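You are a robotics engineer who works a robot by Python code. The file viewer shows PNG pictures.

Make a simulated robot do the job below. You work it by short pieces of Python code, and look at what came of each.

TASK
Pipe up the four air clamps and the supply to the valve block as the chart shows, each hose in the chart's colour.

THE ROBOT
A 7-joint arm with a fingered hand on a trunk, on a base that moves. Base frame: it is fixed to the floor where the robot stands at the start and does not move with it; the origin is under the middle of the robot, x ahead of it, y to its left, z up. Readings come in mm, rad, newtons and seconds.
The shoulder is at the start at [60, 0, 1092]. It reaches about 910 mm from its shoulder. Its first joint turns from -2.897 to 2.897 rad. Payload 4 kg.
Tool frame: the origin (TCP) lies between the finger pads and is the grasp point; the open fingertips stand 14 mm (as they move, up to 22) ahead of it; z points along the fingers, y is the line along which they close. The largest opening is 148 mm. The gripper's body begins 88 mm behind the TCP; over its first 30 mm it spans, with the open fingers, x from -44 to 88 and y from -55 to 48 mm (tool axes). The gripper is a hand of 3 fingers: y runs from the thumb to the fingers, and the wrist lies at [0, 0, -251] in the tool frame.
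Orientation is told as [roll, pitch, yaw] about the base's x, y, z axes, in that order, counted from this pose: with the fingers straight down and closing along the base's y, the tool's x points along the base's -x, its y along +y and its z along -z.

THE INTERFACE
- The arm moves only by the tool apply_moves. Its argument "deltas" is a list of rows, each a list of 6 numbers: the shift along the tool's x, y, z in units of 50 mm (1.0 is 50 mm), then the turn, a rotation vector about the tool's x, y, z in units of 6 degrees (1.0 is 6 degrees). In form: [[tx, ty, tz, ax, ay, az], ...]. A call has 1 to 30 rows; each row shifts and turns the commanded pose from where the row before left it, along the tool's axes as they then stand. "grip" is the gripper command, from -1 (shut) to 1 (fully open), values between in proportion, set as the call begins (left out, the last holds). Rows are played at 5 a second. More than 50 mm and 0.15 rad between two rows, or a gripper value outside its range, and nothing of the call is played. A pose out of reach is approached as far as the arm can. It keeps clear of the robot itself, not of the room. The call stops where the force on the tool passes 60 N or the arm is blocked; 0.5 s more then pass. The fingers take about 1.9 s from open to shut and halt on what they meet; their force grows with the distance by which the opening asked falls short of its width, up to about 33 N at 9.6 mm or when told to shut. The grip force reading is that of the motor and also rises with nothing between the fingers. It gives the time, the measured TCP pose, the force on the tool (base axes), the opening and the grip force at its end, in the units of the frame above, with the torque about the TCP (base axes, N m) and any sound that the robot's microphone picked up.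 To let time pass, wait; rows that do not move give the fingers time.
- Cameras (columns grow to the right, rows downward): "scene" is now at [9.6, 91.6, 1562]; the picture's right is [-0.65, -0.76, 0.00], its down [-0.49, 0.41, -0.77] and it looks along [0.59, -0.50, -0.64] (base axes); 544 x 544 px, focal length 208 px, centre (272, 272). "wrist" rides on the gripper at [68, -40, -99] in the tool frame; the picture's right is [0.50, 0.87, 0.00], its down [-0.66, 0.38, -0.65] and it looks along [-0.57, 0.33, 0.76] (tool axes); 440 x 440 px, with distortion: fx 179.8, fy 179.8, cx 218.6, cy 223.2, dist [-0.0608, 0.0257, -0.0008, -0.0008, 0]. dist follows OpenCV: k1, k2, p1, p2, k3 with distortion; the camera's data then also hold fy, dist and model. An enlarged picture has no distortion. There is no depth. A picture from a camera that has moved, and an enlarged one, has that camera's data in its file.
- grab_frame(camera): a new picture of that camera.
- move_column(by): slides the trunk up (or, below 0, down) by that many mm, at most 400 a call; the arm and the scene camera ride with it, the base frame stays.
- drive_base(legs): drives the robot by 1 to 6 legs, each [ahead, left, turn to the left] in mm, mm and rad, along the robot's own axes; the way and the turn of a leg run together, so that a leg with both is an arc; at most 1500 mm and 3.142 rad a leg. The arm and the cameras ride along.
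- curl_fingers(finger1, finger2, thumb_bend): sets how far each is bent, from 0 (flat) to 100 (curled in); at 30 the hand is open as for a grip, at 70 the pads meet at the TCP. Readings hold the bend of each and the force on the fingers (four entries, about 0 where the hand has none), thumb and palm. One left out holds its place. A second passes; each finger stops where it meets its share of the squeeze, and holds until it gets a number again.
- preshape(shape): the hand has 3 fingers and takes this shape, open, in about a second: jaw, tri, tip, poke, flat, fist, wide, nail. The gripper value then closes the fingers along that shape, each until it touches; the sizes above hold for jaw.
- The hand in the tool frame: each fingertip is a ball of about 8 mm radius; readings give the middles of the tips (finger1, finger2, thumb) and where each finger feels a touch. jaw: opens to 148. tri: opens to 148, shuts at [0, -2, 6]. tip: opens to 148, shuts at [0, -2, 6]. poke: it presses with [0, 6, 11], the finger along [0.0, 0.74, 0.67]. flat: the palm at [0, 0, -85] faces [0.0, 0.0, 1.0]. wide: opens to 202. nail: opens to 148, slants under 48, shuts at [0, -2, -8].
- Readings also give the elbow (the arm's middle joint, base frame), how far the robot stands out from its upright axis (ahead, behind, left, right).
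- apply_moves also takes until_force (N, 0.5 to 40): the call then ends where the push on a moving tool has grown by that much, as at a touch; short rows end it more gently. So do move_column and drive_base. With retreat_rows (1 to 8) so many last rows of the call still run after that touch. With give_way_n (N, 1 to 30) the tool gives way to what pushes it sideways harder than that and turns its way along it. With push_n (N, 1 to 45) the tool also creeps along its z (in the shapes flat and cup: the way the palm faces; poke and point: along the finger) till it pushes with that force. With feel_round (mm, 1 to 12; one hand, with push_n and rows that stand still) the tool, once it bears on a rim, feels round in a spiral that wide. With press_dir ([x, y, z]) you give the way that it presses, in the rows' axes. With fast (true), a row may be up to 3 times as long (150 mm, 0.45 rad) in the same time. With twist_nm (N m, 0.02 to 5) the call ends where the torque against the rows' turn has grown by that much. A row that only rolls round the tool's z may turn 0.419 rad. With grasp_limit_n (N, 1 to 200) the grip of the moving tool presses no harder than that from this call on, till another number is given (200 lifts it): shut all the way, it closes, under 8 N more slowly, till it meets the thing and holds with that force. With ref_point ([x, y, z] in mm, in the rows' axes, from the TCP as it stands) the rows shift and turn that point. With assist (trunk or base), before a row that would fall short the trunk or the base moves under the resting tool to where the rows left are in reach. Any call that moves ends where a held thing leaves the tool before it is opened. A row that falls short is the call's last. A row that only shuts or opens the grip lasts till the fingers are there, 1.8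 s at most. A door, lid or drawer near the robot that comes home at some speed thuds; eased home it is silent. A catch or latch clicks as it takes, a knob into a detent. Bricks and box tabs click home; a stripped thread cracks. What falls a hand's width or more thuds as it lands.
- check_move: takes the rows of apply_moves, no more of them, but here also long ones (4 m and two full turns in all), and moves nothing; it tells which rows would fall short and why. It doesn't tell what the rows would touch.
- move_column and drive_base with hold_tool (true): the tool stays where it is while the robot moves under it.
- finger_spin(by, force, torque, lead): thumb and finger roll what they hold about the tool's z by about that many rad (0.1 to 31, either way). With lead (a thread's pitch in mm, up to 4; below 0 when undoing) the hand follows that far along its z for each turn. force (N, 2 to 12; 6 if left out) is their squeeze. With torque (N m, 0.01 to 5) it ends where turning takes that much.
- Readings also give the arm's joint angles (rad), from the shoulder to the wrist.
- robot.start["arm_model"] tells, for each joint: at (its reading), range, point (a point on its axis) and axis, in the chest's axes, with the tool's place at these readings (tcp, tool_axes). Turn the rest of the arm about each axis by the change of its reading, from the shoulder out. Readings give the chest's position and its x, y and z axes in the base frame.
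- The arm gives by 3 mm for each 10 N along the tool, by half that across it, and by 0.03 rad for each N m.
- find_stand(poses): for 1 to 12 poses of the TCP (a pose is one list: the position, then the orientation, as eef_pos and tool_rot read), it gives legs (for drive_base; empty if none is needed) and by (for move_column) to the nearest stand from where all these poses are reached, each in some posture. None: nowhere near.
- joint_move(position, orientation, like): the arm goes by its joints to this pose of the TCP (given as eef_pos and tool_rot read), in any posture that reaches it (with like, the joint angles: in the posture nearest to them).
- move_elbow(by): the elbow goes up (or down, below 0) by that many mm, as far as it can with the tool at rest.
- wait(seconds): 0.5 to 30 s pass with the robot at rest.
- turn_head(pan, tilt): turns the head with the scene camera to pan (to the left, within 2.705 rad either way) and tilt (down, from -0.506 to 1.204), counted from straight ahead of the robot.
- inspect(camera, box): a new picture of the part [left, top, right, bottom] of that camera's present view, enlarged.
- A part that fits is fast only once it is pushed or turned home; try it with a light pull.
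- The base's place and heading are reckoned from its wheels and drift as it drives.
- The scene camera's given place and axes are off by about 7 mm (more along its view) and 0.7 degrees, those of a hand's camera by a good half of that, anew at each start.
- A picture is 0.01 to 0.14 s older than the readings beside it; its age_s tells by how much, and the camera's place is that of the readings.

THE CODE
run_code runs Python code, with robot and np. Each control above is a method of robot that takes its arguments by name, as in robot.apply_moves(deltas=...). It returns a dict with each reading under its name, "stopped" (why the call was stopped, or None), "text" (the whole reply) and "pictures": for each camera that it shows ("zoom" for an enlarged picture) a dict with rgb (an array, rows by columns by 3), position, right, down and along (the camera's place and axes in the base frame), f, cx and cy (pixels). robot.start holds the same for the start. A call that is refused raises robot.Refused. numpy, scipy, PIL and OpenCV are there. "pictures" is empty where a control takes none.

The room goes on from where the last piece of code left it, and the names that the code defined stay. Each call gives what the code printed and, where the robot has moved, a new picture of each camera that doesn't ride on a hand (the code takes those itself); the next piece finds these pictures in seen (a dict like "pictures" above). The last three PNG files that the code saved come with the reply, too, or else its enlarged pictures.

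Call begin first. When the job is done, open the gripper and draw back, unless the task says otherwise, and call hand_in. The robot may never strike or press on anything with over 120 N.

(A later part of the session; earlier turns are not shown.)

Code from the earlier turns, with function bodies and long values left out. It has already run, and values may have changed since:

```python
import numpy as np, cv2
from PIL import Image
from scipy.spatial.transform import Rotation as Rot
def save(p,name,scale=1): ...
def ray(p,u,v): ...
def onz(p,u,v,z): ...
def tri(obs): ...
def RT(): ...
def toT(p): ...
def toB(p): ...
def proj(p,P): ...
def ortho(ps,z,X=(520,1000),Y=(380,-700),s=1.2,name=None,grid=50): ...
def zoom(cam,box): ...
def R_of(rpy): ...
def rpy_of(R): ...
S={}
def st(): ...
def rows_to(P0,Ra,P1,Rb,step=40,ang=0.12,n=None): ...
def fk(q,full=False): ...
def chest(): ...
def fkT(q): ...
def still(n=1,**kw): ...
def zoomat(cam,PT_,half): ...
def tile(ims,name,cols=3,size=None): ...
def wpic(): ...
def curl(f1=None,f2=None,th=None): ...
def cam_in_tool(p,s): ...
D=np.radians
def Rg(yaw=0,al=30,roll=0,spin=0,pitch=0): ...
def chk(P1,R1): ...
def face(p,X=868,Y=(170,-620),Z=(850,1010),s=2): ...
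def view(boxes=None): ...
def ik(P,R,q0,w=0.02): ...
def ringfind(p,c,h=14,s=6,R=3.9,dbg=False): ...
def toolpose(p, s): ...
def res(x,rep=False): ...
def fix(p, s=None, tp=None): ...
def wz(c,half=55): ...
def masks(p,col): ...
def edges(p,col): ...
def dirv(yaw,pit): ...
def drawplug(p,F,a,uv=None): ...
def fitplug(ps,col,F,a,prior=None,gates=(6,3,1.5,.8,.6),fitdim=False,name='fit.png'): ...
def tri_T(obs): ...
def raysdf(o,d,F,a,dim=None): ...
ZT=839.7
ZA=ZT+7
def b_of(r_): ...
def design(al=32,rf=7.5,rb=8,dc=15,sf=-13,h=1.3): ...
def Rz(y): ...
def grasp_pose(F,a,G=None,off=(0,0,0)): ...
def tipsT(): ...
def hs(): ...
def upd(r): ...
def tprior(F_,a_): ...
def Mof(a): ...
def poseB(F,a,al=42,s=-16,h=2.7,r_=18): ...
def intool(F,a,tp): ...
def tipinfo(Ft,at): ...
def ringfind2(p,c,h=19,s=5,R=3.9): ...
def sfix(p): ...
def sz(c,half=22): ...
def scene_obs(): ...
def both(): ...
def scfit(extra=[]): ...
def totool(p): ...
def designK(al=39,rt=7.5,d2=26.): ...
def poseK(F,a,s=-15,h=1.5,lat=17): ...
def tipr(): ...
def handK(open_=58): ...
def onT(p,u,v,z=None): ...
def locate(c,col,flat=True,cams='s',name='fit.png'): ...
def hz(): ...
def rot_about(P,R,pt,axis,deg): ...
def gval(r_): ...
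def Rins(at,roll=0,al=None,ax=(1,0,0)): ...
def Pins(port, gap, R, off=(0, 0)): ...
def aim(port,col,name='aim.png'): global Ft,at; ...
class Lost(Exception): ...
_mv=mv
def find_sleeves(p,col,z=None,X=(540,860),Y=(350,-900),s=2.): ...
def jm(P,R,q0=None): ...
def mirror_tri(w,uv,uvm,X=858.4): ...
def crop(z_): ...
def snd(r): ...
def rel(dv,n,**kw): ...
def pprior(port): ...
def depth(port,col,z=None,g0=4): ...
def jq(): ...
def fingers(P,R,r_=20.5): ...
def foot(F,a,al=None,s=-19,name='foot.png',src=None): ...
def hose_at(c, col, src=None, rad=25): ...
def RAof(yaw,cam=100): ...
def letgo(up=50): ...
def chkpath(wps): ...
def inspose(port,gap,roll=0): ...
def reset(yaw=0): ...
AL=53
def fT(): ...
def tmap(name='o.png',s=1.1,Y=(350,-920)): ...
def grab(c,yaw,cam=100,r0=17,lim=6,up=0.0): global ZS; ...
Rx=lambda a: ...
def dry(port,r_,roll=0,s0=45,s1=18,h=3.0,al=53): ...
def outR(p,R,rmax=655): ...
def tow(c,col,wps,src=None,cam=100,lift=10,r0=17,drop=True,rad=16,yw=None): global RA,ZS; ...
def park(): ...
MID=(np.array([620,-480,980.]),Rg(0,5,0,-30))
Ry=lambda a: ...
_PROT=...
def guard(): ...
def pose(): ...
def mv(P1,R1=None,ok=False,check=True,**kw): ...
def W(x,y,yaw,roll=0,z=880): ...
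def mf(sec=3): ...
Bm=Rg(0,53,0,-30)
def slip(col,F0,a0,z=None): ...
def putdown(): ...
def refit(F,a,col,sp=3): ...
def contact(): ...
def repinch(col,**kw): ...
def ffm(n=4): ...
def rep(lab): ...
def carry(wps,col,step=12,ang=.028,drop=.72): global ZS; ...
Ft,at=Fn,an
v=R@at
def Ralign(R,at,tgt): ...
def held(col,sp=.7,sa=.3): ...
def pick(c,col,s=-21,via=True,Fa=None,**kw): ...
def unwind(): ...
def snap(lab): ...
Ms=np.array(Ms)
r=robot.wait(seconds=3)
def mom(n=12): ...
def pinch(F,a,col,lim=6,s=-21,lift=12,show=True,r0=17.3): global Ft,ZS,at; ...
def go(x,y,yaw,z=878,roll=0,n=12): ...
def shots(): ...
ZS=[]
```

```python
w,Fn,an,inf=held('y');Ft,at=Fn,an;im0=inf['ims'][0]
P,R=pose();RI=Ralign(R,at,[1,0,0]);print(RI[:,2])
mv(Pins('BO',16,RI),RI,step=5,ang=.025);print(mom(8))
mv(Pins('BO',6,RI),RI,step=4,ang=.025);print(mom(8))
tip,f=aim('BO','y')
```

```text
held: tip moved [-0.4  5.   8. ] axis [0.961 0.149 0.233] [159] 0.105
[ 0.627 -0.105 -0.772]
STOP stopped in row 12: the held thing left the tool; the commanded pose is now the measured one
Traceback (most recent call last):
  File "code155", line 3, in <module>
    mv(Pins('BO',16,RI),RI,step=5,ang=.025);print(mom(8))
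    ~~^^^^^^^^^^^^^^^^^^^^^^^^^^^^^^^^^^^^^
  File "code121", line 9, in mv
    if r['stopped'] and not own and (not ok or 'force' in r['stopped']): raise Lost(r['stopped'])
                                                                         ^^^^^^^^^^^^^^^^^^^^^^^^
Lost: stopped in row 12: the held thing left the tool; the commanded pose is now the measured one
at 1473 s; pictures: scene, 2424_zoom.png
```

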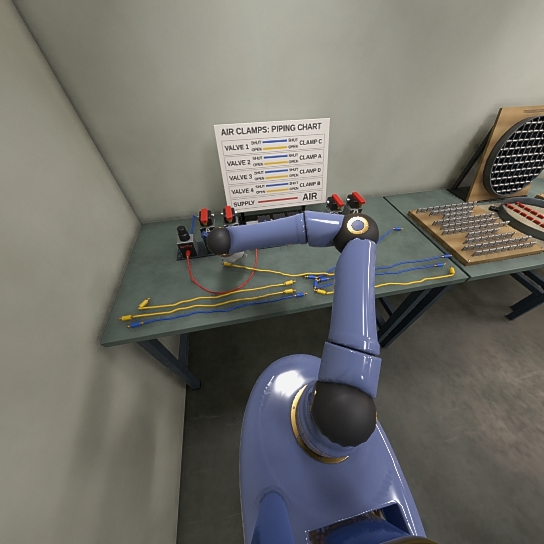

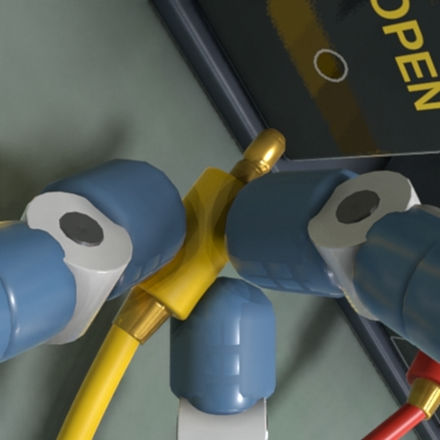

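```python
print(snd({'text':S['text']}))
unwind();park();zs=tmap(Y=(350,-950),s=1.0)
s_=sz(np.array([770,-60,850.]),30);Image.fromarray(s_['rgb']).save('t.png')
```

```text
[]
jm [0.54 0.02 0.06 1.79 0.09 1.17 0.54] [0.721, 0.026, 0.239, 1.789, 0.087, 1.173, 0.541] None
at 1484 s; pictures: scene, o.png, t.png
```

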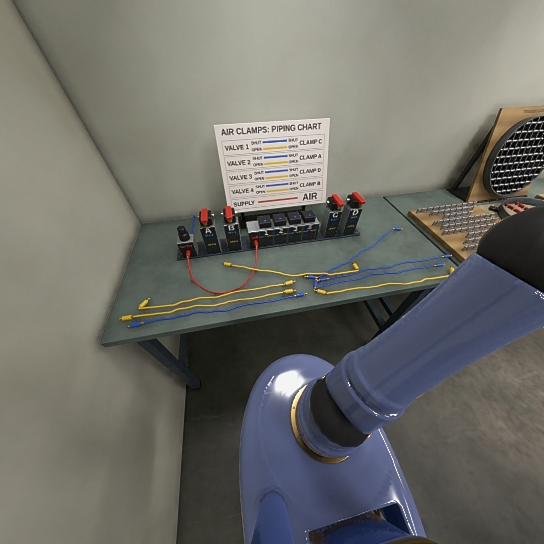

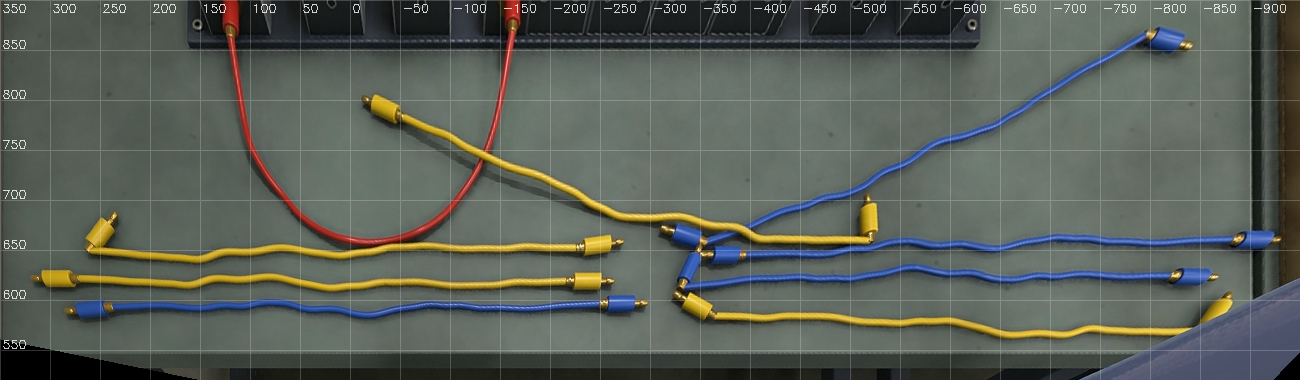

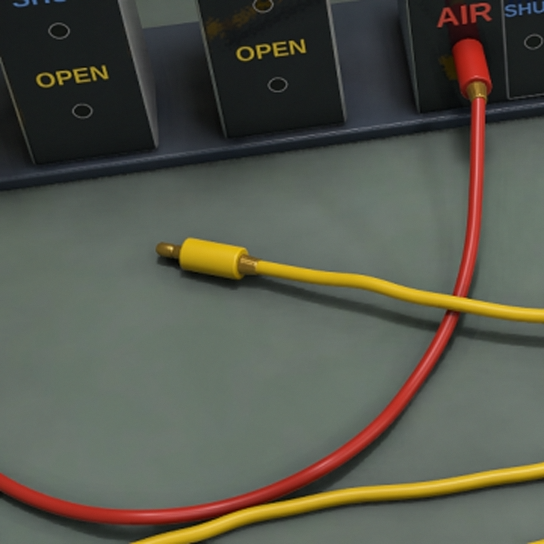

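```python
F,a=locate([797,-25],'y',name=None);F=F+[1.2,0,0];sp=sz(F-13*a,22);sp['position']=np.array(sp['position'])+RT()@np.array([1.2,0,0])
P_,R_=poseB(F,a,AL,s=-20,h=2,r_=17.3);still(1,grip=gval(21),grasp_limit_n=200)
mv(*MID);mv(P_+[-10,0,75],R_);mv(P_+[0,0,22],R_);still(1);z=hz()
Fn,an,inf=fitplug([z,sp],'y',F,a,prior=lambda F_,a_:np.r_[(F_-F)/10],gates=(5,3,1.5,.8,.6),name='fit.png')
print(F,Fn.round(1),an.round(3),inf['n'],inf['rms'],'height at pinch',(Fn-19*an)[2]-ZA)
```

```text
plug [793.6 -23.7 846.7] yaw 64.7 pitch -0.0 [165] 0.105
[794.78  -23.736 846.704] [793.1 -25.1 847.8] [ 0.494  0.864 -0.101] [133, 168] 0.13 height at pinch 2.9835389016914178
at 1509 s; pictures: scene, fit.png
```

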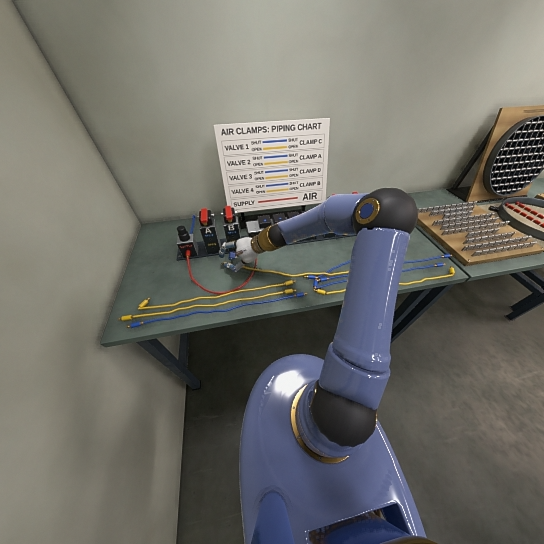

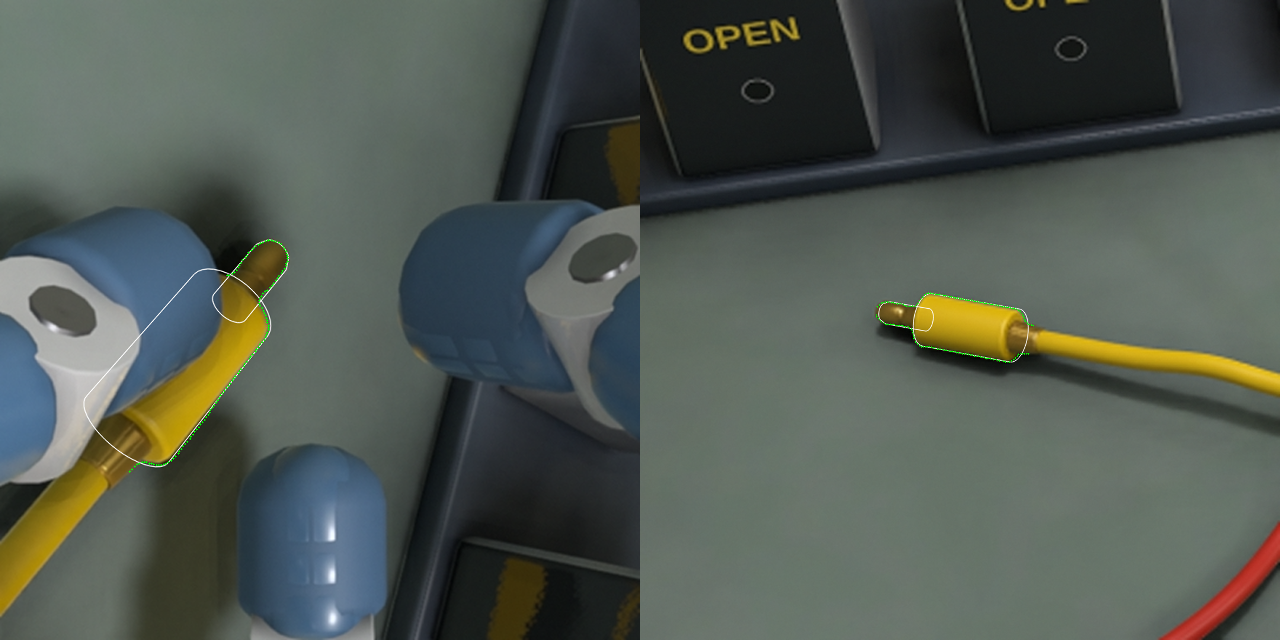

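```python
ah=an.copy();ah[2]=0;ah/=np.linalg.norm(ah);Fh=Fn-20*an+20*ah;Fh[2]=ZA
P_,R_=poseB(Fh,ah,55,s=-19,h=2,r_=17.3);R_=Rot.from_rotvec(ah*D(1.5)).as_matrix()@R_
still(1,grip=gval(17.6));mv(P_+[0,0,12],R_,step=3,until_force=4);mv(P_+[0,0,9],R_,step=3,until_force=4)
r=rel([0,0,-14],7,until_force=2.0);print((pose()[0]-P_).round(1),S['finger forces'],S.get('touch'))
for i in range(8):
    if max(S['finger forces'][1],S['finger forces'][4])<.35: break
    rel([0,0,.3],1);still(1)
print(i,(pose()[0]-P_).round(1));ZS=[hz()]
still(1,grip=gval(14),grasp_limit_n=3);still(1);hs();ZS.append(hz());Ft,at=intool(Fn,an,ZS[-1]['tp']);print(Ft,at,Bm@(Ft-19*at))
rel([0,0,10],4)
for g_,l_ in [(12,6),(10,10),(8,16),(8,25)]:
    still(1,grip=gval(g_),grasp_limit_n=l_);still(2);hs();ZS.append(hz())
    if S['finger forces'][1]<1: break
tile([z_['rgb'][90:410,40:360] for z_ in ZS],'t.png',3,400)
```

```text
[-1.5 -0.2 -1. ] [0.1, 0.9, 0.0, 0.1, 1.0, 0.1] [None, [-20.4, 8.0, 11.1], [-4.4, -19.3, 14.7]]
5 [-0.6  0.3  1.6]
bend [69.0, 66.0, 66.0] ff [0.0, 2.3, 0.0, 0.0, 2.2, 0.0] gf 3.1 tips [[11.7, 5.9, 4.4], [-12.2, 8.3, 6.0], [-0.4, -15.5, 6.1]] touch [None, [-10.6, 1.7, 5.9], [-4.4, -9.8, 7.8]]
[-0.265  1.016 23.101] [0.417 0.242 0.876] [ -0.189  -1.001 -10.975]
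bend [72.0, 67.0, 66.0] ff [0.1, 5.3, 0.0, 0.0, 5.3, 0.0] gf 6.0 tips [[5.7, 2.8, 2.1], [-10.6, 8.1, 4.9], [0.4, -14.5, 5.4]] touch [None, [-9.4, 1.6, 6.1], [-4.9, -8.7, 6.3]]
bend [73.0, 67.0, 67.0] ff [0.0, 7.0, 0.1, 0.1, 7.2, 0.0] gf 7.2 tips [[4.5, 1.7, 1.9], [-10.5, 7.6, 6.5], [-0.2, -14.6, 6.0]] touch [None, [-10.2, 2.0, 7.2], [-3.5, -10.4, 6.9]]
bend [74.0, 68.0, 67.0] ff [3.0, 9.5, 0.0, 0.0, 9.8, 0.0] gf 11.2 tips [[1.4, 0.4, 0.0], [-10.6, 7.3, 5.3], [-0.3, -12.7, 6.2]] touch [[-1.0, -0.2, 7.3], [-10.0, 1.8, 6.5], [-2.8, -8.9, 6.3]]
bend [70.0, 69.0, 70.0] ff [0.1, 0.1, 0.0, 0.0, 0.1, 0.0] gf 3.4 tips [[5.4, 4.3, 6.0], [-7.6, 3.4, 7.0], [0.3, -9.4, 5.4]] touch None
at 1528 s; pictures: scene, t.png
```

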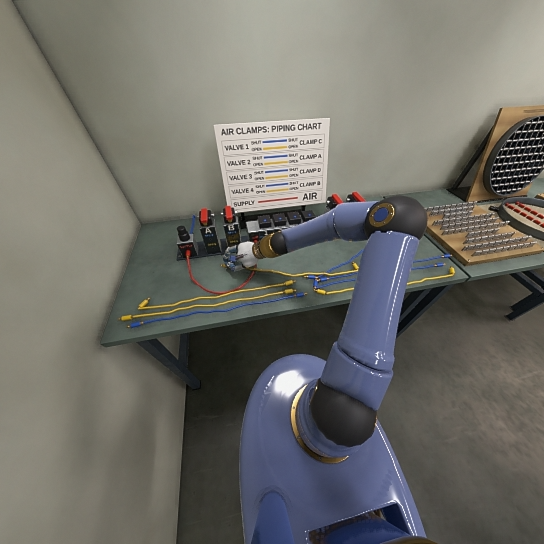

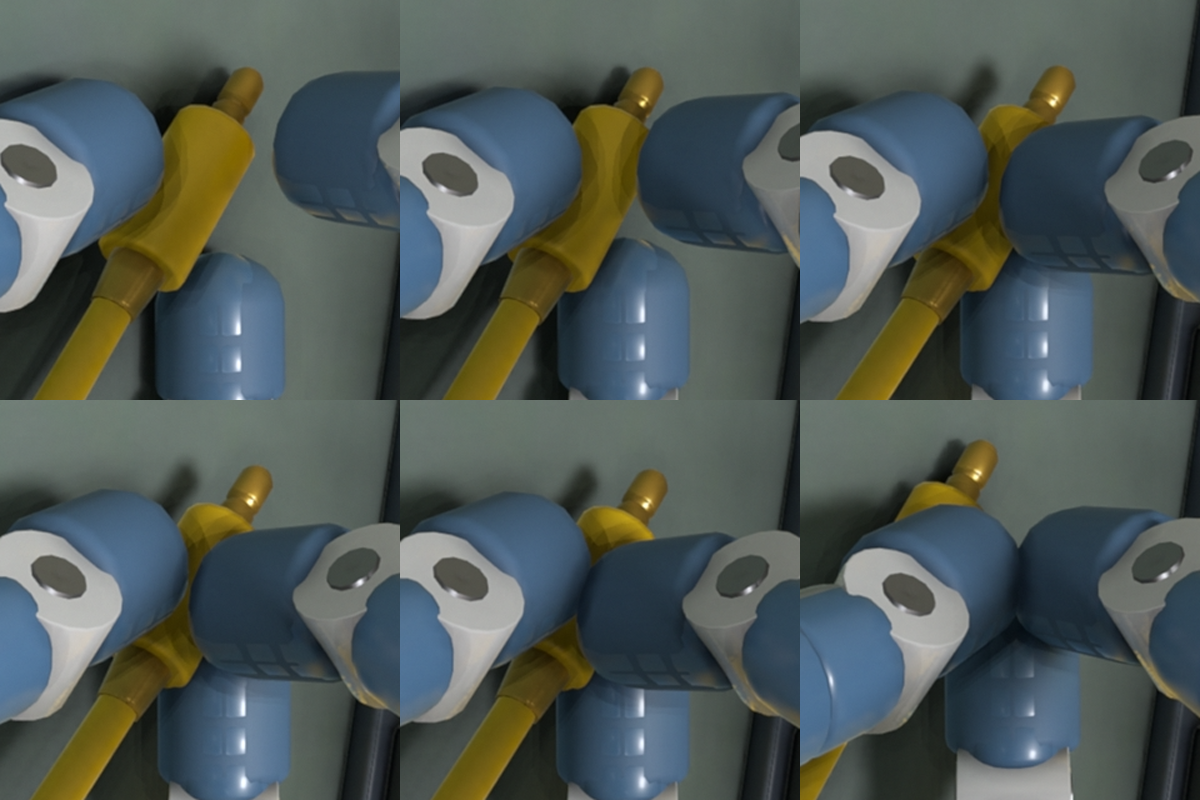

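```python
still(1,grip=gval(21),grasp_limit_n=200);mv(pose()[0]+[0,0,10]);still(1)
F,a=locate(Fn[:2],'y',cams='w',name=None)
pinch(F,a,'y',lim=5,s=-19,show=False)
P,R=pose();v=R@at;print(P+R@Ft,v)
ZS=[hz()]
v[2]=0;mv(P-52*v+[0,0,10],R,step=8);print(mom(8));w=wpic()
tile([ZS[0]['rgb'],hz()['rgb'],w['rgb']],'t.png',3,440)
```

```text
Traceback (most recent call last):
  File "code159", line 2, in <module>
    F,a=locate(Fn[:2],'y',cams='w',name=None)
        ~~~~~~^^^^^^^^^^^^^^^^^^^^^^^^^^^^^^^
  File "code42", line 27, in locate
    F,a=min(cand,key=lambda x:np.linalg.norm(x[0]-c))
        ~~~^^^^^^^^^^^^^^^^^^^^^^^^^^^^^^^^^^^^^^^^^^
ValueError: min() iterable argument is empty
at 1530 s; pictures: scene, 2489_zoom.png
```

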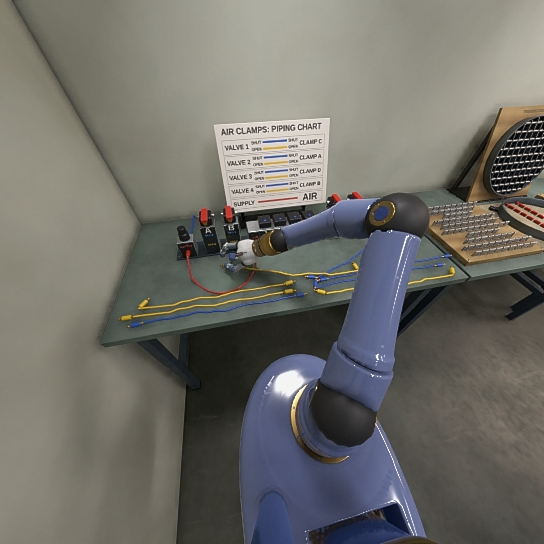

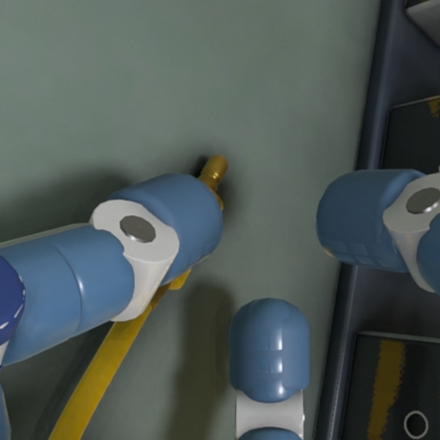

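```python
lft=np.cross([0,0,1],ah);mv(pose()[0]+lft*16,step=8);still(1)
F,a=locate(Fn[:2],'y',cams='w',name='fit.png')
pinch(F,a,'y',lim=5,s=-19,show=False)
P,R=pose();v=R@at;print(P+R@Ft,v)
ZS=[hz()]
v[2]=0;mv(P-52*v+[0,0,10],R,step=8);print(mom(8));w=wpic()
tile([ZS[0]['rgb'],hz()['rgb'],w['rgb']],'t.png',3,440)
```

```text
plug [784.4 -19.5 846.7] yaw 70.6 pitch -0.0 [133] 0.14
refit [-0.6  0.   0. ] [ 0.333  0.943 -0.001] [154] 0.144
down [ 0.2  0.5 -0.1] eased 2 [1.2 0.7 0.1] [0.0, 0.5, 0.1, 0.1, 0.7, 0.0] [None, [-23.0, 7.2, 11.3], [-5.2, -18.8, 14.1]]
closed [0.0, 1.5, 0.1, 0.1, 1.6, 0.0] 3.2 [[-7.3, -1.7, 18.9], [-18.5, -13.8, 3.1], [-18.0, 14.2, 3.3]]
held [0.0, 3.6, 0.0, 0.1, 3.7, 0.0] [71.0, 67.0, 65.0]
[783.263 -20.418 859.814] [0.336 0.942 0.002]
{'Mz': 4, 'Mp': 3, 'F': [-0.2, 0.0, -0.2], 'ff': 3.8}
at 1548 s; pictures: scene, fit.png, t.png
```

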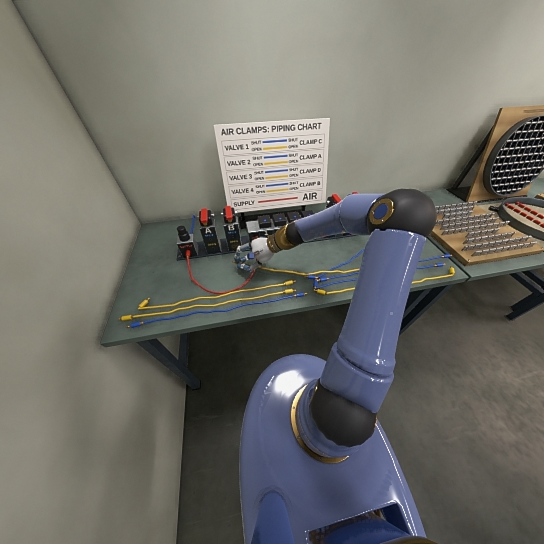

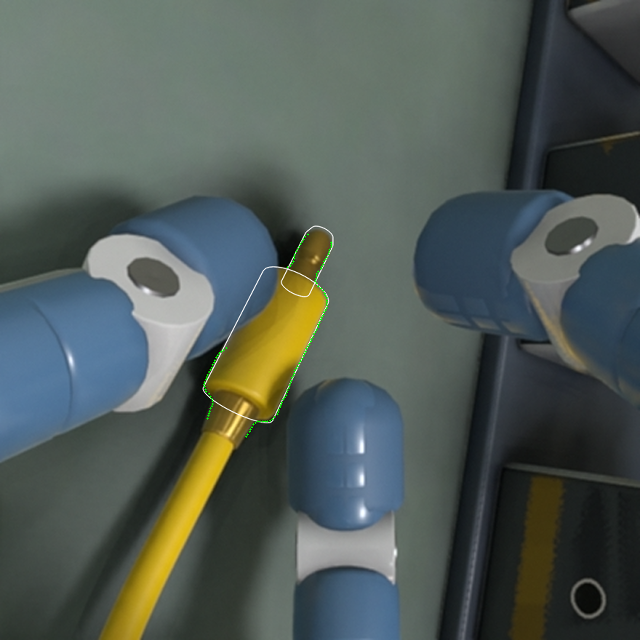

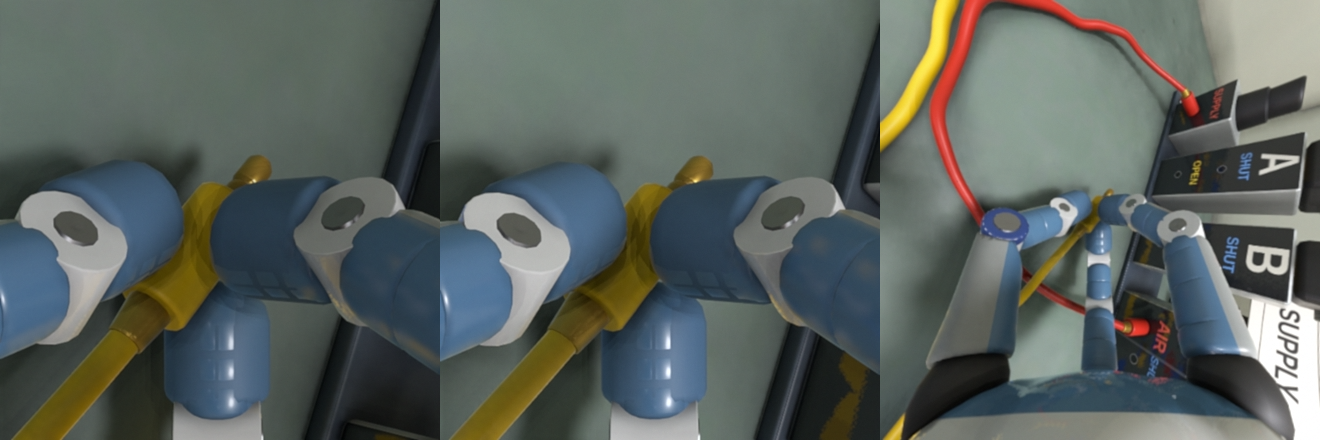

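```python
rel([0,0,-5],2);still(1);z0_=hz();P,R=pose();F0=P+R@Ft;a0=R@at
still(1,grip=gval(18.5),grasp_limit_n=200);still(3);z=hz();s_=sz(F0-13*a0,16)
Fn,an,inf=fitplug([z,s_],'y',F0-[0,0,5],a0,prior=lambda F_,a_:np.r_[(F_-F0)/10],gates=(8,5,3,1.5,.8,.6),name=None)
print(F0.round(1),Fn.round(1),an.round(3),inf['n'],inf['rms'],'height at pinch',(Fn-19*an)[2]-ZA)
tile([z0_['rgb']]+inf['ims'],'t.png',3,460)
```

```text
[765.4 -70.2 865.6] [768.3 -67.4 845.7] [ 0.299  0.946 -0.124] [142, 107] 0.12 height at pinch 1.3183201951383126
at 1551 s; pictures: scene, t.png
```

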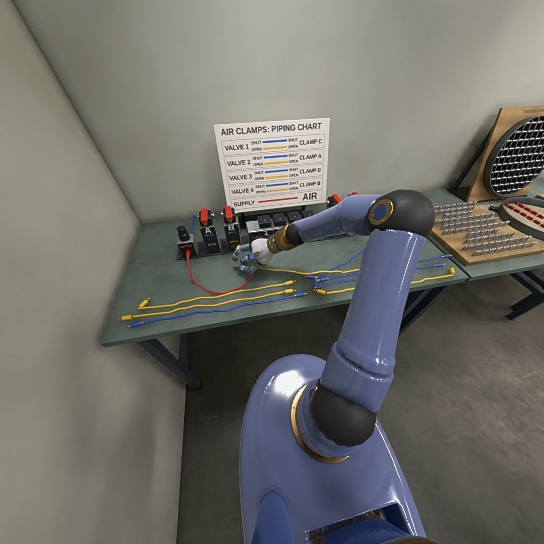

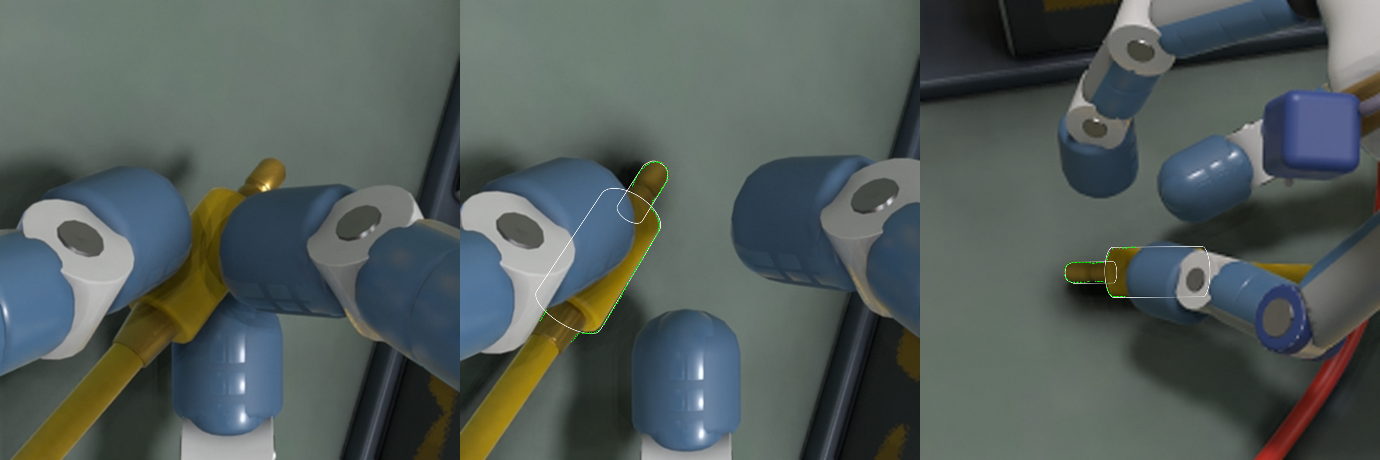

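```python
ah=an.copy();ah[2]=0;ah/=np.linalg.norm(ah);Fh=Fn.copy();Fh[2]=ZA+1
pinch(Fh,ah,'y',lim=5,s=-19,show=False)
ZS=[]
try:
    go(750,-55,76,874,n=4);go(700,-75,86,874,n=4);go(650,-100,94,868,n=8)
finally: shots()
w=wz(np.array([650,-120,ZT+3]),90);ortho([w],ZT+3,(590,720),(-40,-240),4,'o.png',grid=20)
P,R=pose();print(P+R@(Ft-19*at))
```

```text
refit [-2.7  0.2 -0.1] [0.221 0.975 0.   ] [152] 0.153
down [-0.3  0.1  0.2] eased 1 [-0.3 -0.6 -1.4] [0.1, 1.0, 0.1, 0.0, 0.9, 0.0] [None, [-22.7, 8.9, 9.3], [-4.9, -18.5, 14.8]]
closed [0.0, 2.4, 0.0, 0.0, 2.5, 0.0] 3.2 [[-9.5, -0.1, 17.2], [-20.2, -13.7, 2.2], [-19.5, 11.4, 3.4]]
held [0.2, 4.0, 0.0, 0.0, 4.2, 0.0] [71.0, 67.0, 66.0]
(750, -55, 76) {'Mz': 18, 'Mp': -21, 'F': [0.2, 0.1, -0.5], 'ff': 4.3} 0.689
(700, -75, 86) {'Mz': -2, 'Mp': -8, 'F': [0.0, -0.0, 0.1], 'ff': 4.5} 0.848
(650, -100, 94) {'Mz': -8, 'Mp': 10, 'F': [-0.2, -0.1, -0.6], 'ff': 5.0} 0.965
[ 650.46  -120.871  870.133]
at 1571 s; pictures: scene, t.png, o.png
```

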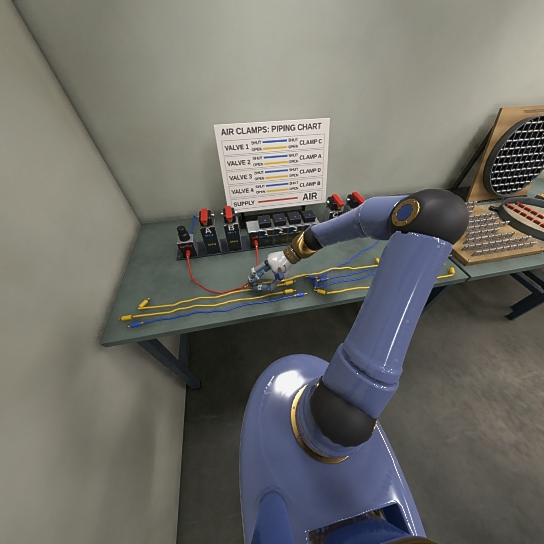

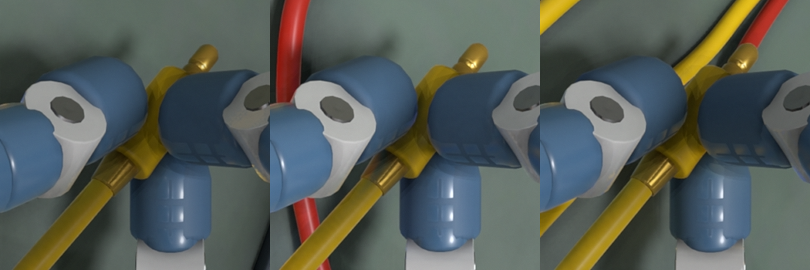

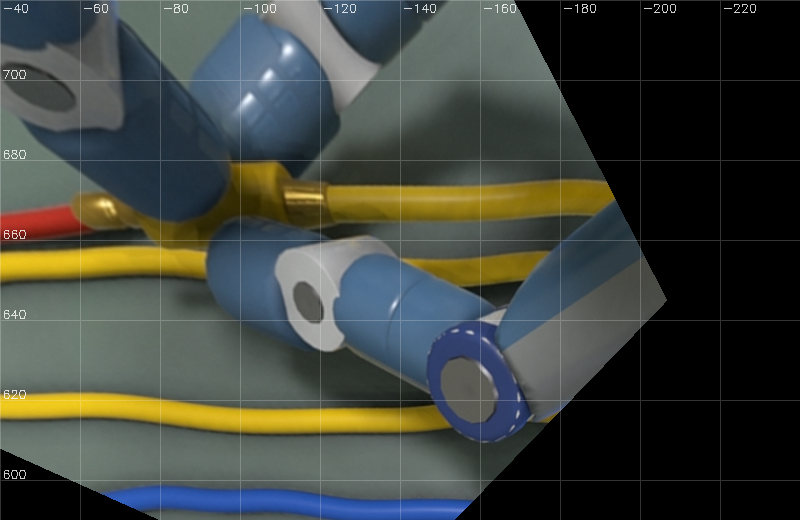

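```python
P,R=pose();c=P+R@(Ft-19*at);mv(P+[653-c[0],0,858-c[2]],step=4,until_force=3);still(1)
r=rel([0,0,-12],8,until_force=1.8);P,R=pose();c=P+R@(Ft-19*at);print('rest',c.round(1),c[2]-ZA,fT(),S['finger forces'],S.get('touch'));ZS=[hz()]
F0=P+R@Ft;a0=R@at
still(1,grip=gval(17.2),grasp_limit_n=200);still(1);ZS.append(hz());print(S['finger forces'],S.get('touch'))
r=rel([0,0,-5.5],5,until_force=1.8);still(1);print('lowered',(pose()[0]-P).round(1),bool(r['stopped']),fT(),S['finger forces'],S.get('touch'),(tipsT()[:,2]-ZA).round(1));z=hz();ZS.append(z)
Fn,an,inf=fitplug([z,sz(F0-13*a0,16)],'y',F0,a0,prior=lambda F_,a_:np.r_[(F_-F0)/4],gates=(4,2,1,.6),name=None);print(Fn.round(1),an.round(3),inf['n'],inf['rms'],(Fn-19*an)[2]-ZA)
tile([z_['rgb'][90:440,0:350] for z_ in ZS]+[inf['ims'][1]],'t.png',4,350)
```

```text
rest [ 653.8 -119.1  852.7] 6.033085897956084 [ 0.1 -0.8 -0.3] [0.1, 5.3, 0.1, 0.0, 5.0, 0.1] [None, [-10.7, 3.3, 6.1], [-3.1, -9.1, 6.0]]
[0.1, 0.1, 0.0, 0.0, 0.0, 0.0] None
lowered [-0.6  1.6 -3.4] True [ 0.1 -0.2  0.8] [0.0, 0.7, 0.0, 0.0, 0.2, 0.1] [None, [-11.4, 2.8, 6.7], None] [20.8  5.5  3.7]
[654.1 -97.4 850.9] [-0.032  0.996  0.088] [82, 136] 0.124 2.540026970259305
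at 1578 s; pictures: scene, t.png
```

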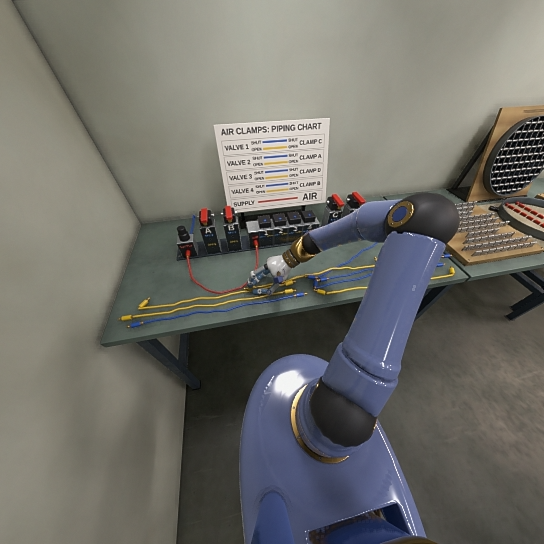

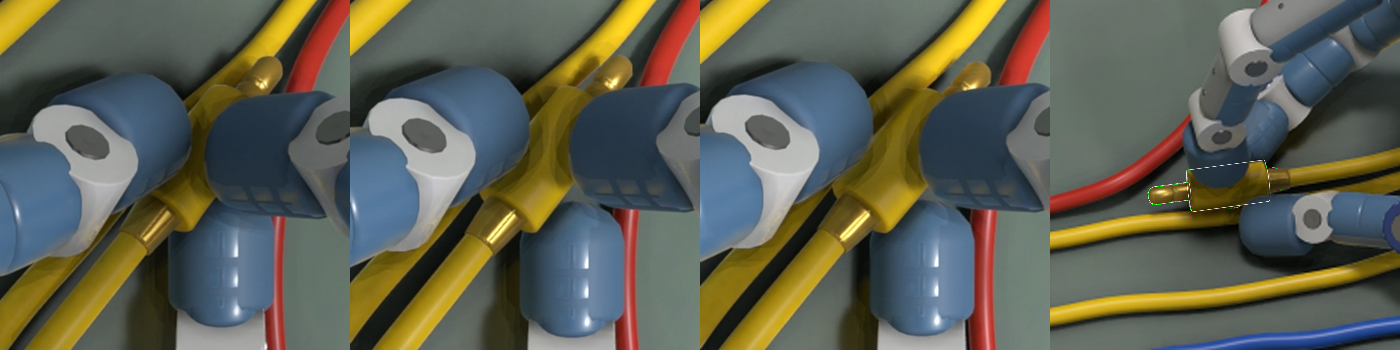

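```python
r=rel([0,0,-1.2],3,until_force=1.8);still(1);print(bool(r['stopped']),fT(),S['finger forces'],S.get('touch'),(tipsT()[:,2]-ZA).round(1));ZS=[hz()]
still(1,grip=gval(14),grasp_limit_n=3);still(1);hs();z=hz();ZS.append(z)
Fn,an,inf=fitplug([z,sz(F0-13*a0,16)],'y',Fn,an,prior=lambda F_,a_:np.r_[(F_-F0)/4],gates=(4,2,1,.6),name=None);print(Fn.round(1),an.round(3),inf['n'],inf['rms'],(Fn-19*an)[2]-ZA)
Ft,at=intool(Fn,an,z['tp']);print(Bm@(Ft-19*at),Bm@at)
rel([0,0,10],4)
for g_,l_ in [(12,6),(10,10)]:
    still(1,grip=gval(g_),grasp_limit_n=l_);still(2);hs();ZS.append(hz())
    if S['finger forces'][1]<1: break
tile([z_['rgb'][90:440,0:350] for z_ in ZS],'t.png',4,350)
```

```text
True [-0.   0.1  1.8] [0.1, 1.2, 0.0, 0.0, 0.7, 0.0] [None, [-12.3, 4.8, 7.6], [-5.3, -18.2, 14.6]] [20.   4.   2.9]
bend [69.0, 67.0, 66.0] ff [0.4, 2.6, 0.0, 0.0, 1.3, 0.0] gf 2.1 tips [[9.1, 4.6, 3.7], [-10.8, 8.7, 4.4], [-0.4, -15.5, 6.0]] touch [[5.8, 3.8, 11.6], [-8.7, 3.7, 5.4], [-4.2, -9.7, 5.4]]
[652.9 -95.9 852.9] [-0.021  0.997  0.079] [69, 127] 0.119 4.702277406721464
[ 3.784 -0.438 -8.319] [ 0.995 -0.052  0.081]
bend [70.0, 67.0, 66.0] ff [0.2, 2.3, 0.0, 0.0, 2.3, 0.0] gf 2.8 tips [[9.1, 4.6, 3.7], [-11.6, 8.8, 4.8], [-0.4, -15.5, 6.0]] touch [None, [-9.2, 3.0, 6.7], [-4.0, -10.1, 6.4]]
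bend [71.0, 67.0, 67.0] ff [2.3, 5.3, 0.0, 0.0, 5.5, 0.1] gf 7.2 tips [[5.9, 3.4, 2.8], [-11.2, 8.2, 4.5], [-0.2, -14.3, 5.7]] touch [[2.8, 2.9, 10.2], [-8.8, 4.1, 4.8], [-3.1, -8.7, 6.2]]
at 1585 s; pictures: scene, t.png
```

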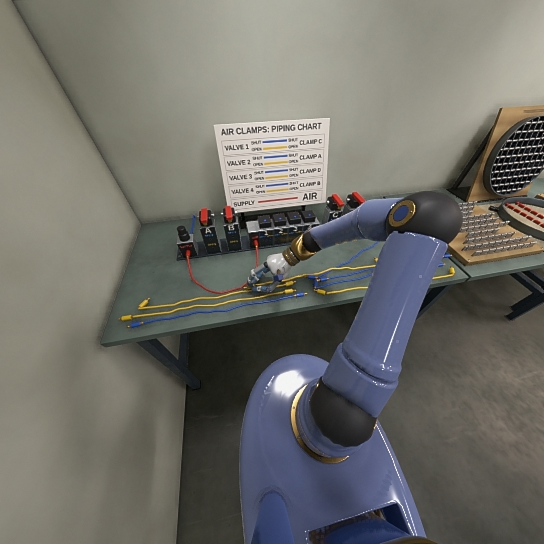

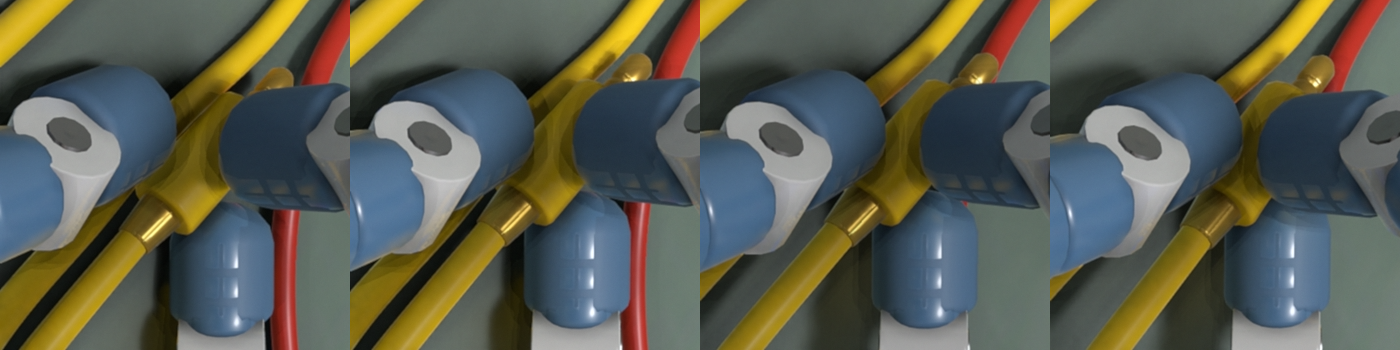

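```python
ZS=[hz()]
for g_,l_ in [(9.0,12),(8,15),(8,20)]:
    still(1,grip=gval(g_),grasp_limit_n=l_);still(3);hs();ZS.append(hz())
    if S['finger forces'][1]<1 or S['finger forces'][0]>6: break
tile([z_['rgb'][90:440,0:350] for z_ in ZS],'t.png',4,350)
```

```text
bend [71.0, 67.0, 66.0] ff [2.7, 7.4, 0.0, 0.0, 7.2, 0.0] gf 8.6 tips [[5.9, 3.4, 2.8], [-9.7, 9.2, 4.9], [-0.7, -12.5, 5.5]] touch [[3.4, 1.3, 9.9], [-8.9, 3.6, 6.1], [-3.7, -8.8, 6.7]]
bend [72.0, 68.0, 66.0] ff [3.9, 9.4, 0.0, 0.0, 9.4, 0.1] gf 10.4 tips [[6.0, 3.5, 2.2], [-9.2, 8.3, 4.6], [0.2, -13.9, 4.5]] touch [[2.0, 0.8, 8.7], [-9.1, 3.0, 6.0], [-3.4, -9.2, 5.4]]
bend [72.0, 68.0, 66.0] ff [5.3, 12.2, 0.0, 0.1, 12.8, 0.0] gf 14.0 tips [[6.0, 3.5, 2.2], [-9.2, 8.3, 4.6], [0.2, -13.9, 4.5]] touch [[2.4, 1.0, 9.3], [-9.0, 3.2, 5.5], [-3.0, -8.6, 5.2]]
at 1589 s; pictures: scene, t.png
```

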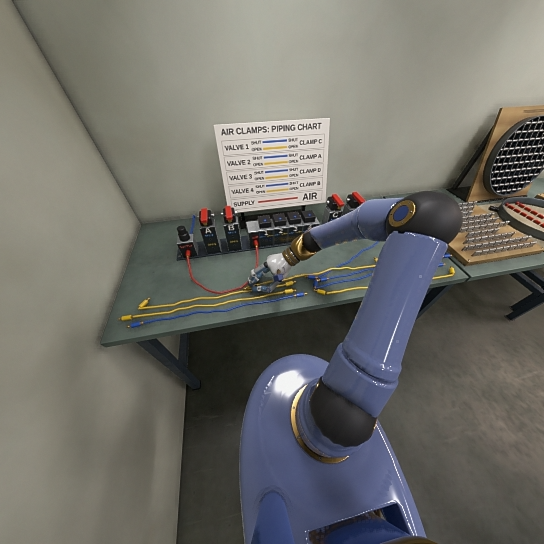

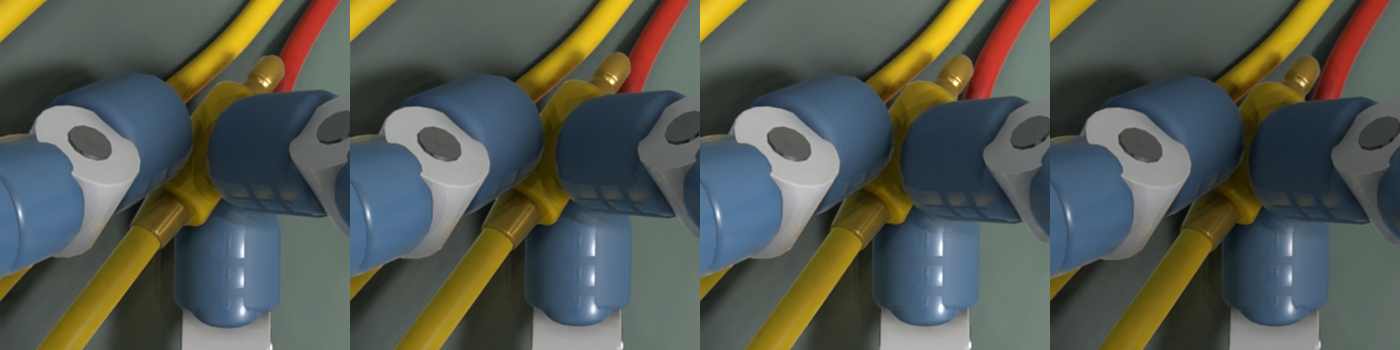

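```python
def held2(col,use_scene=True,gates=(5,3,1.5,.8,.6)):
    global Ft,at
    z=hz();P,R=z['tp'];F0=P+R@Ft;a0=R@at;ps=[z]+([sz(F0-8*a0,14)] if use_scene else [])
    t=S.get('touch');cm=P+R@((np.array(t[1])+t[2])/2) if t and t[1] and t[2] else F0-19*a0
    def pr(F_,a_):
        d=cm-F_;d=d-(d@a_)*a_;lat=R@Bm[1]
        return np.r_[d@lat/.7,d/2.5,(F_-F0)/6,(a_-a0)/.4]
    Fn,an,inf=fitplug(ps,col,F0,a0,prior=pr,gates=gates,name=None)
    Ft,at=intool(Fn,an,(P,R));print('pinch s',round((cm-Fn)@an,1),'pt',(Bm@(Ft+((cm-Fn)@an)*at)).round(1),'axis',(Bm@at).round(3),inf['n'],inf['rms']);return inf['ims']
ims=held2('y')
rel([0,0,8],2);Pq,Rq=[x.copy() for x in pose()];sw=Pq+Rq@(Ft-34*at);ZS=[hz()]
for k in (-20,-40,0):
    Q=Rot.from_euler('z',D(k)).as_matrix();_mv(sw+Q@(Pq-sw),Q@Rq,step=12,ang=.04);print(k,mom(10),S['finger forces']);ZS.append(hz())
    if S['finger forces'][1]<2: break
tile([i_[150:750,150:750] for i_ in ims]+[z_['rgb'][90:440,0:350] for z_ in ZS],'t.png',3,400)
```

```text
pinch s -27.4 pt [ 0.1 -1.  -6.5] axis [0.993 0.046 0.105] [79, 37] 0.166
-20 {'Mz': 3, 'Mp': -5, 'F': [0.0, 0.1, -0.1], 'ff': 16.0} [2.5, 15.8, 0.1, 0.1, 16.3, 0.0]
-40 {'Mz': 14, 'Mp': -2, 'F': [-0.1, 0.0, -0.3], 'ff': 16.4} [1.6, 16.5, 0.0, 0.0, 16.5, 0.0]
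0 {'Mz': -8, 'Mp': 6, 'F': [0.2, 0.2, -0.2], 'ff': 13.8} [4.8, 12.6, 0.1, 0.0, 12.4, 0.1]
at 1620 s; pictures: scene, t.png
```

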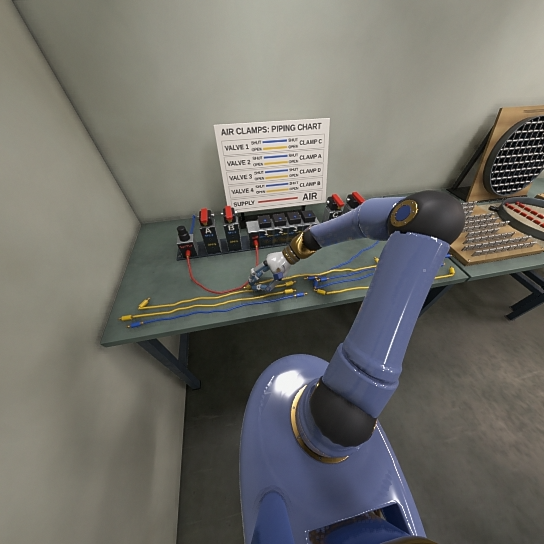

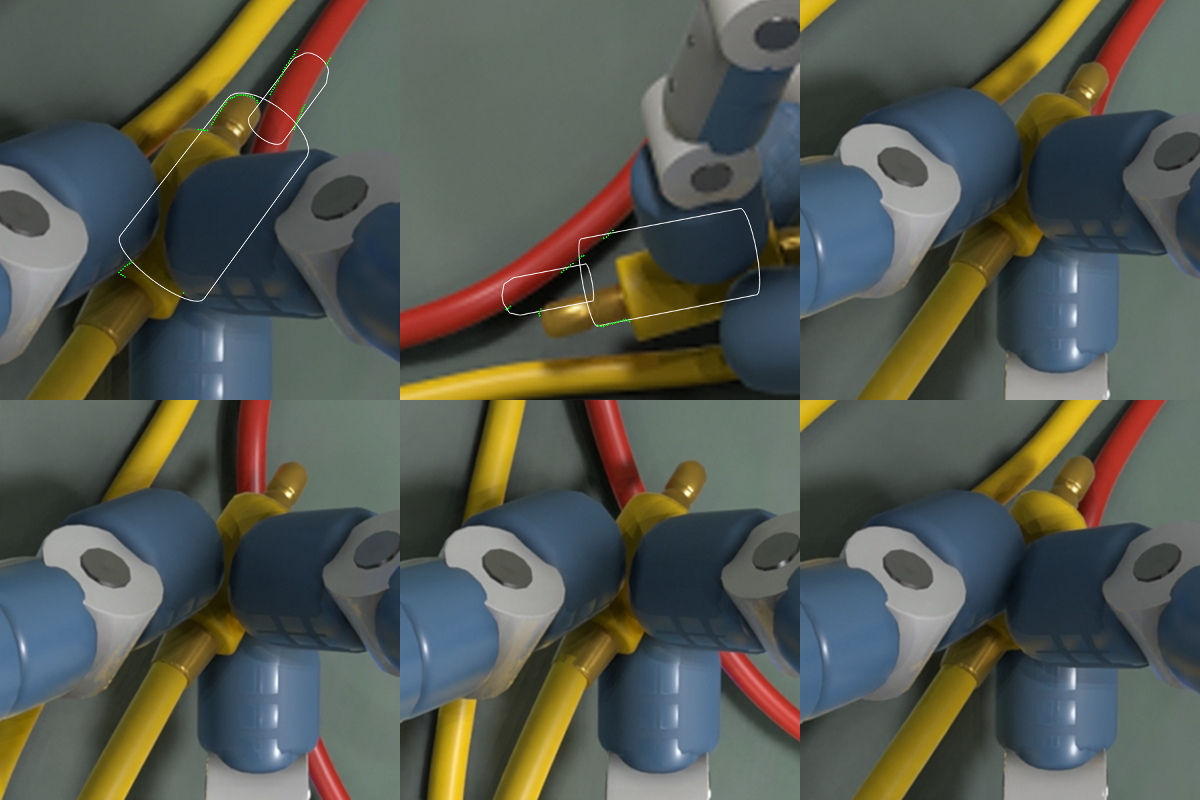

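```python
still(1,grasp_limit_n=10);still(2);hs()
P,R=pose();mv(P+[62,20,6],Rot.from_euler('z',D(-12)).as_matrix()@R,step=10,ang=.04);hs()
def masks(p,col):
    im=cv2.GaussianBlur(np.asarray(p['rgb']).astype(np.float32),(0,0),0.8);R_,G_,B_=im[...,0],im[...,1],im[...,2]
    V=im.max(2)+8
    warm=(R_-B_)/V
    blue=(B_-G_)/V
    m=(warm>0.3)
    if col!='r': m&=((R_-G_)/V<0.45)
    if col=='b': m=m|((blue>0.36)&(B_>R_)&(B_>45))
    m&=im.max(2)>35
    fing=((B_-R_)/V>0.22)&(blue<0.33)&(blue>0.08)&(im.max(2)>35)
    fing=cv2.morphologyEx(fing.astype(np.uint8),cv2.MORPH_OPEN,np.ones((7,7),np.uint8))
    m=cv2.morphologyEx(m.astype(np.uint8),cv2.MORPH_CLOSE,np.ones((3,3),np.uint8))
    return m,fing
_PROT['masks']=masks
at=Bm.T@np.array([np.cos(.3),0,-np.sin(.3)]);Ft=Bm.T@np.array([2.,-.7,-9.5])+19*at
ims=held2('y');tile([i_[100:800,100:800] for i_ in ims],'t.png',2,600)
```

```text
bend [72.0, 68.0, 67.0] ff [0.0, 4.0, 0.1, 0.1, 4.1, 0.0] gf 4.8 tips [[4.4, 3.1, 1.9], [-9.9, 7.5, 5.5], [-0.2, -13.5, 6.5]] touch [None, [-10.1, 1.7, 6.0], [-3.9, -8.7, 6.1]]
bend [71.0, 68.0, 67.0] ff [0.1, 3.8, 0.0, 0.0, 4.1, 0.0] gf 4.8 tips [[6.2, 4.2, 3.1], [-9.9, 7.5, 5.5], [-0.2, -13.5, 6.5]] touch [None, [-9.5, 2.1, 6.7], [-3.6, -8.8, 7.2]]
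pinch s -21.0 pt [  1.   -0.4 -12.3] axis [ 0.998 -0.027 -0.058] [79, 146] 0.125
at 1623 s; pictures: scene, t.png
```

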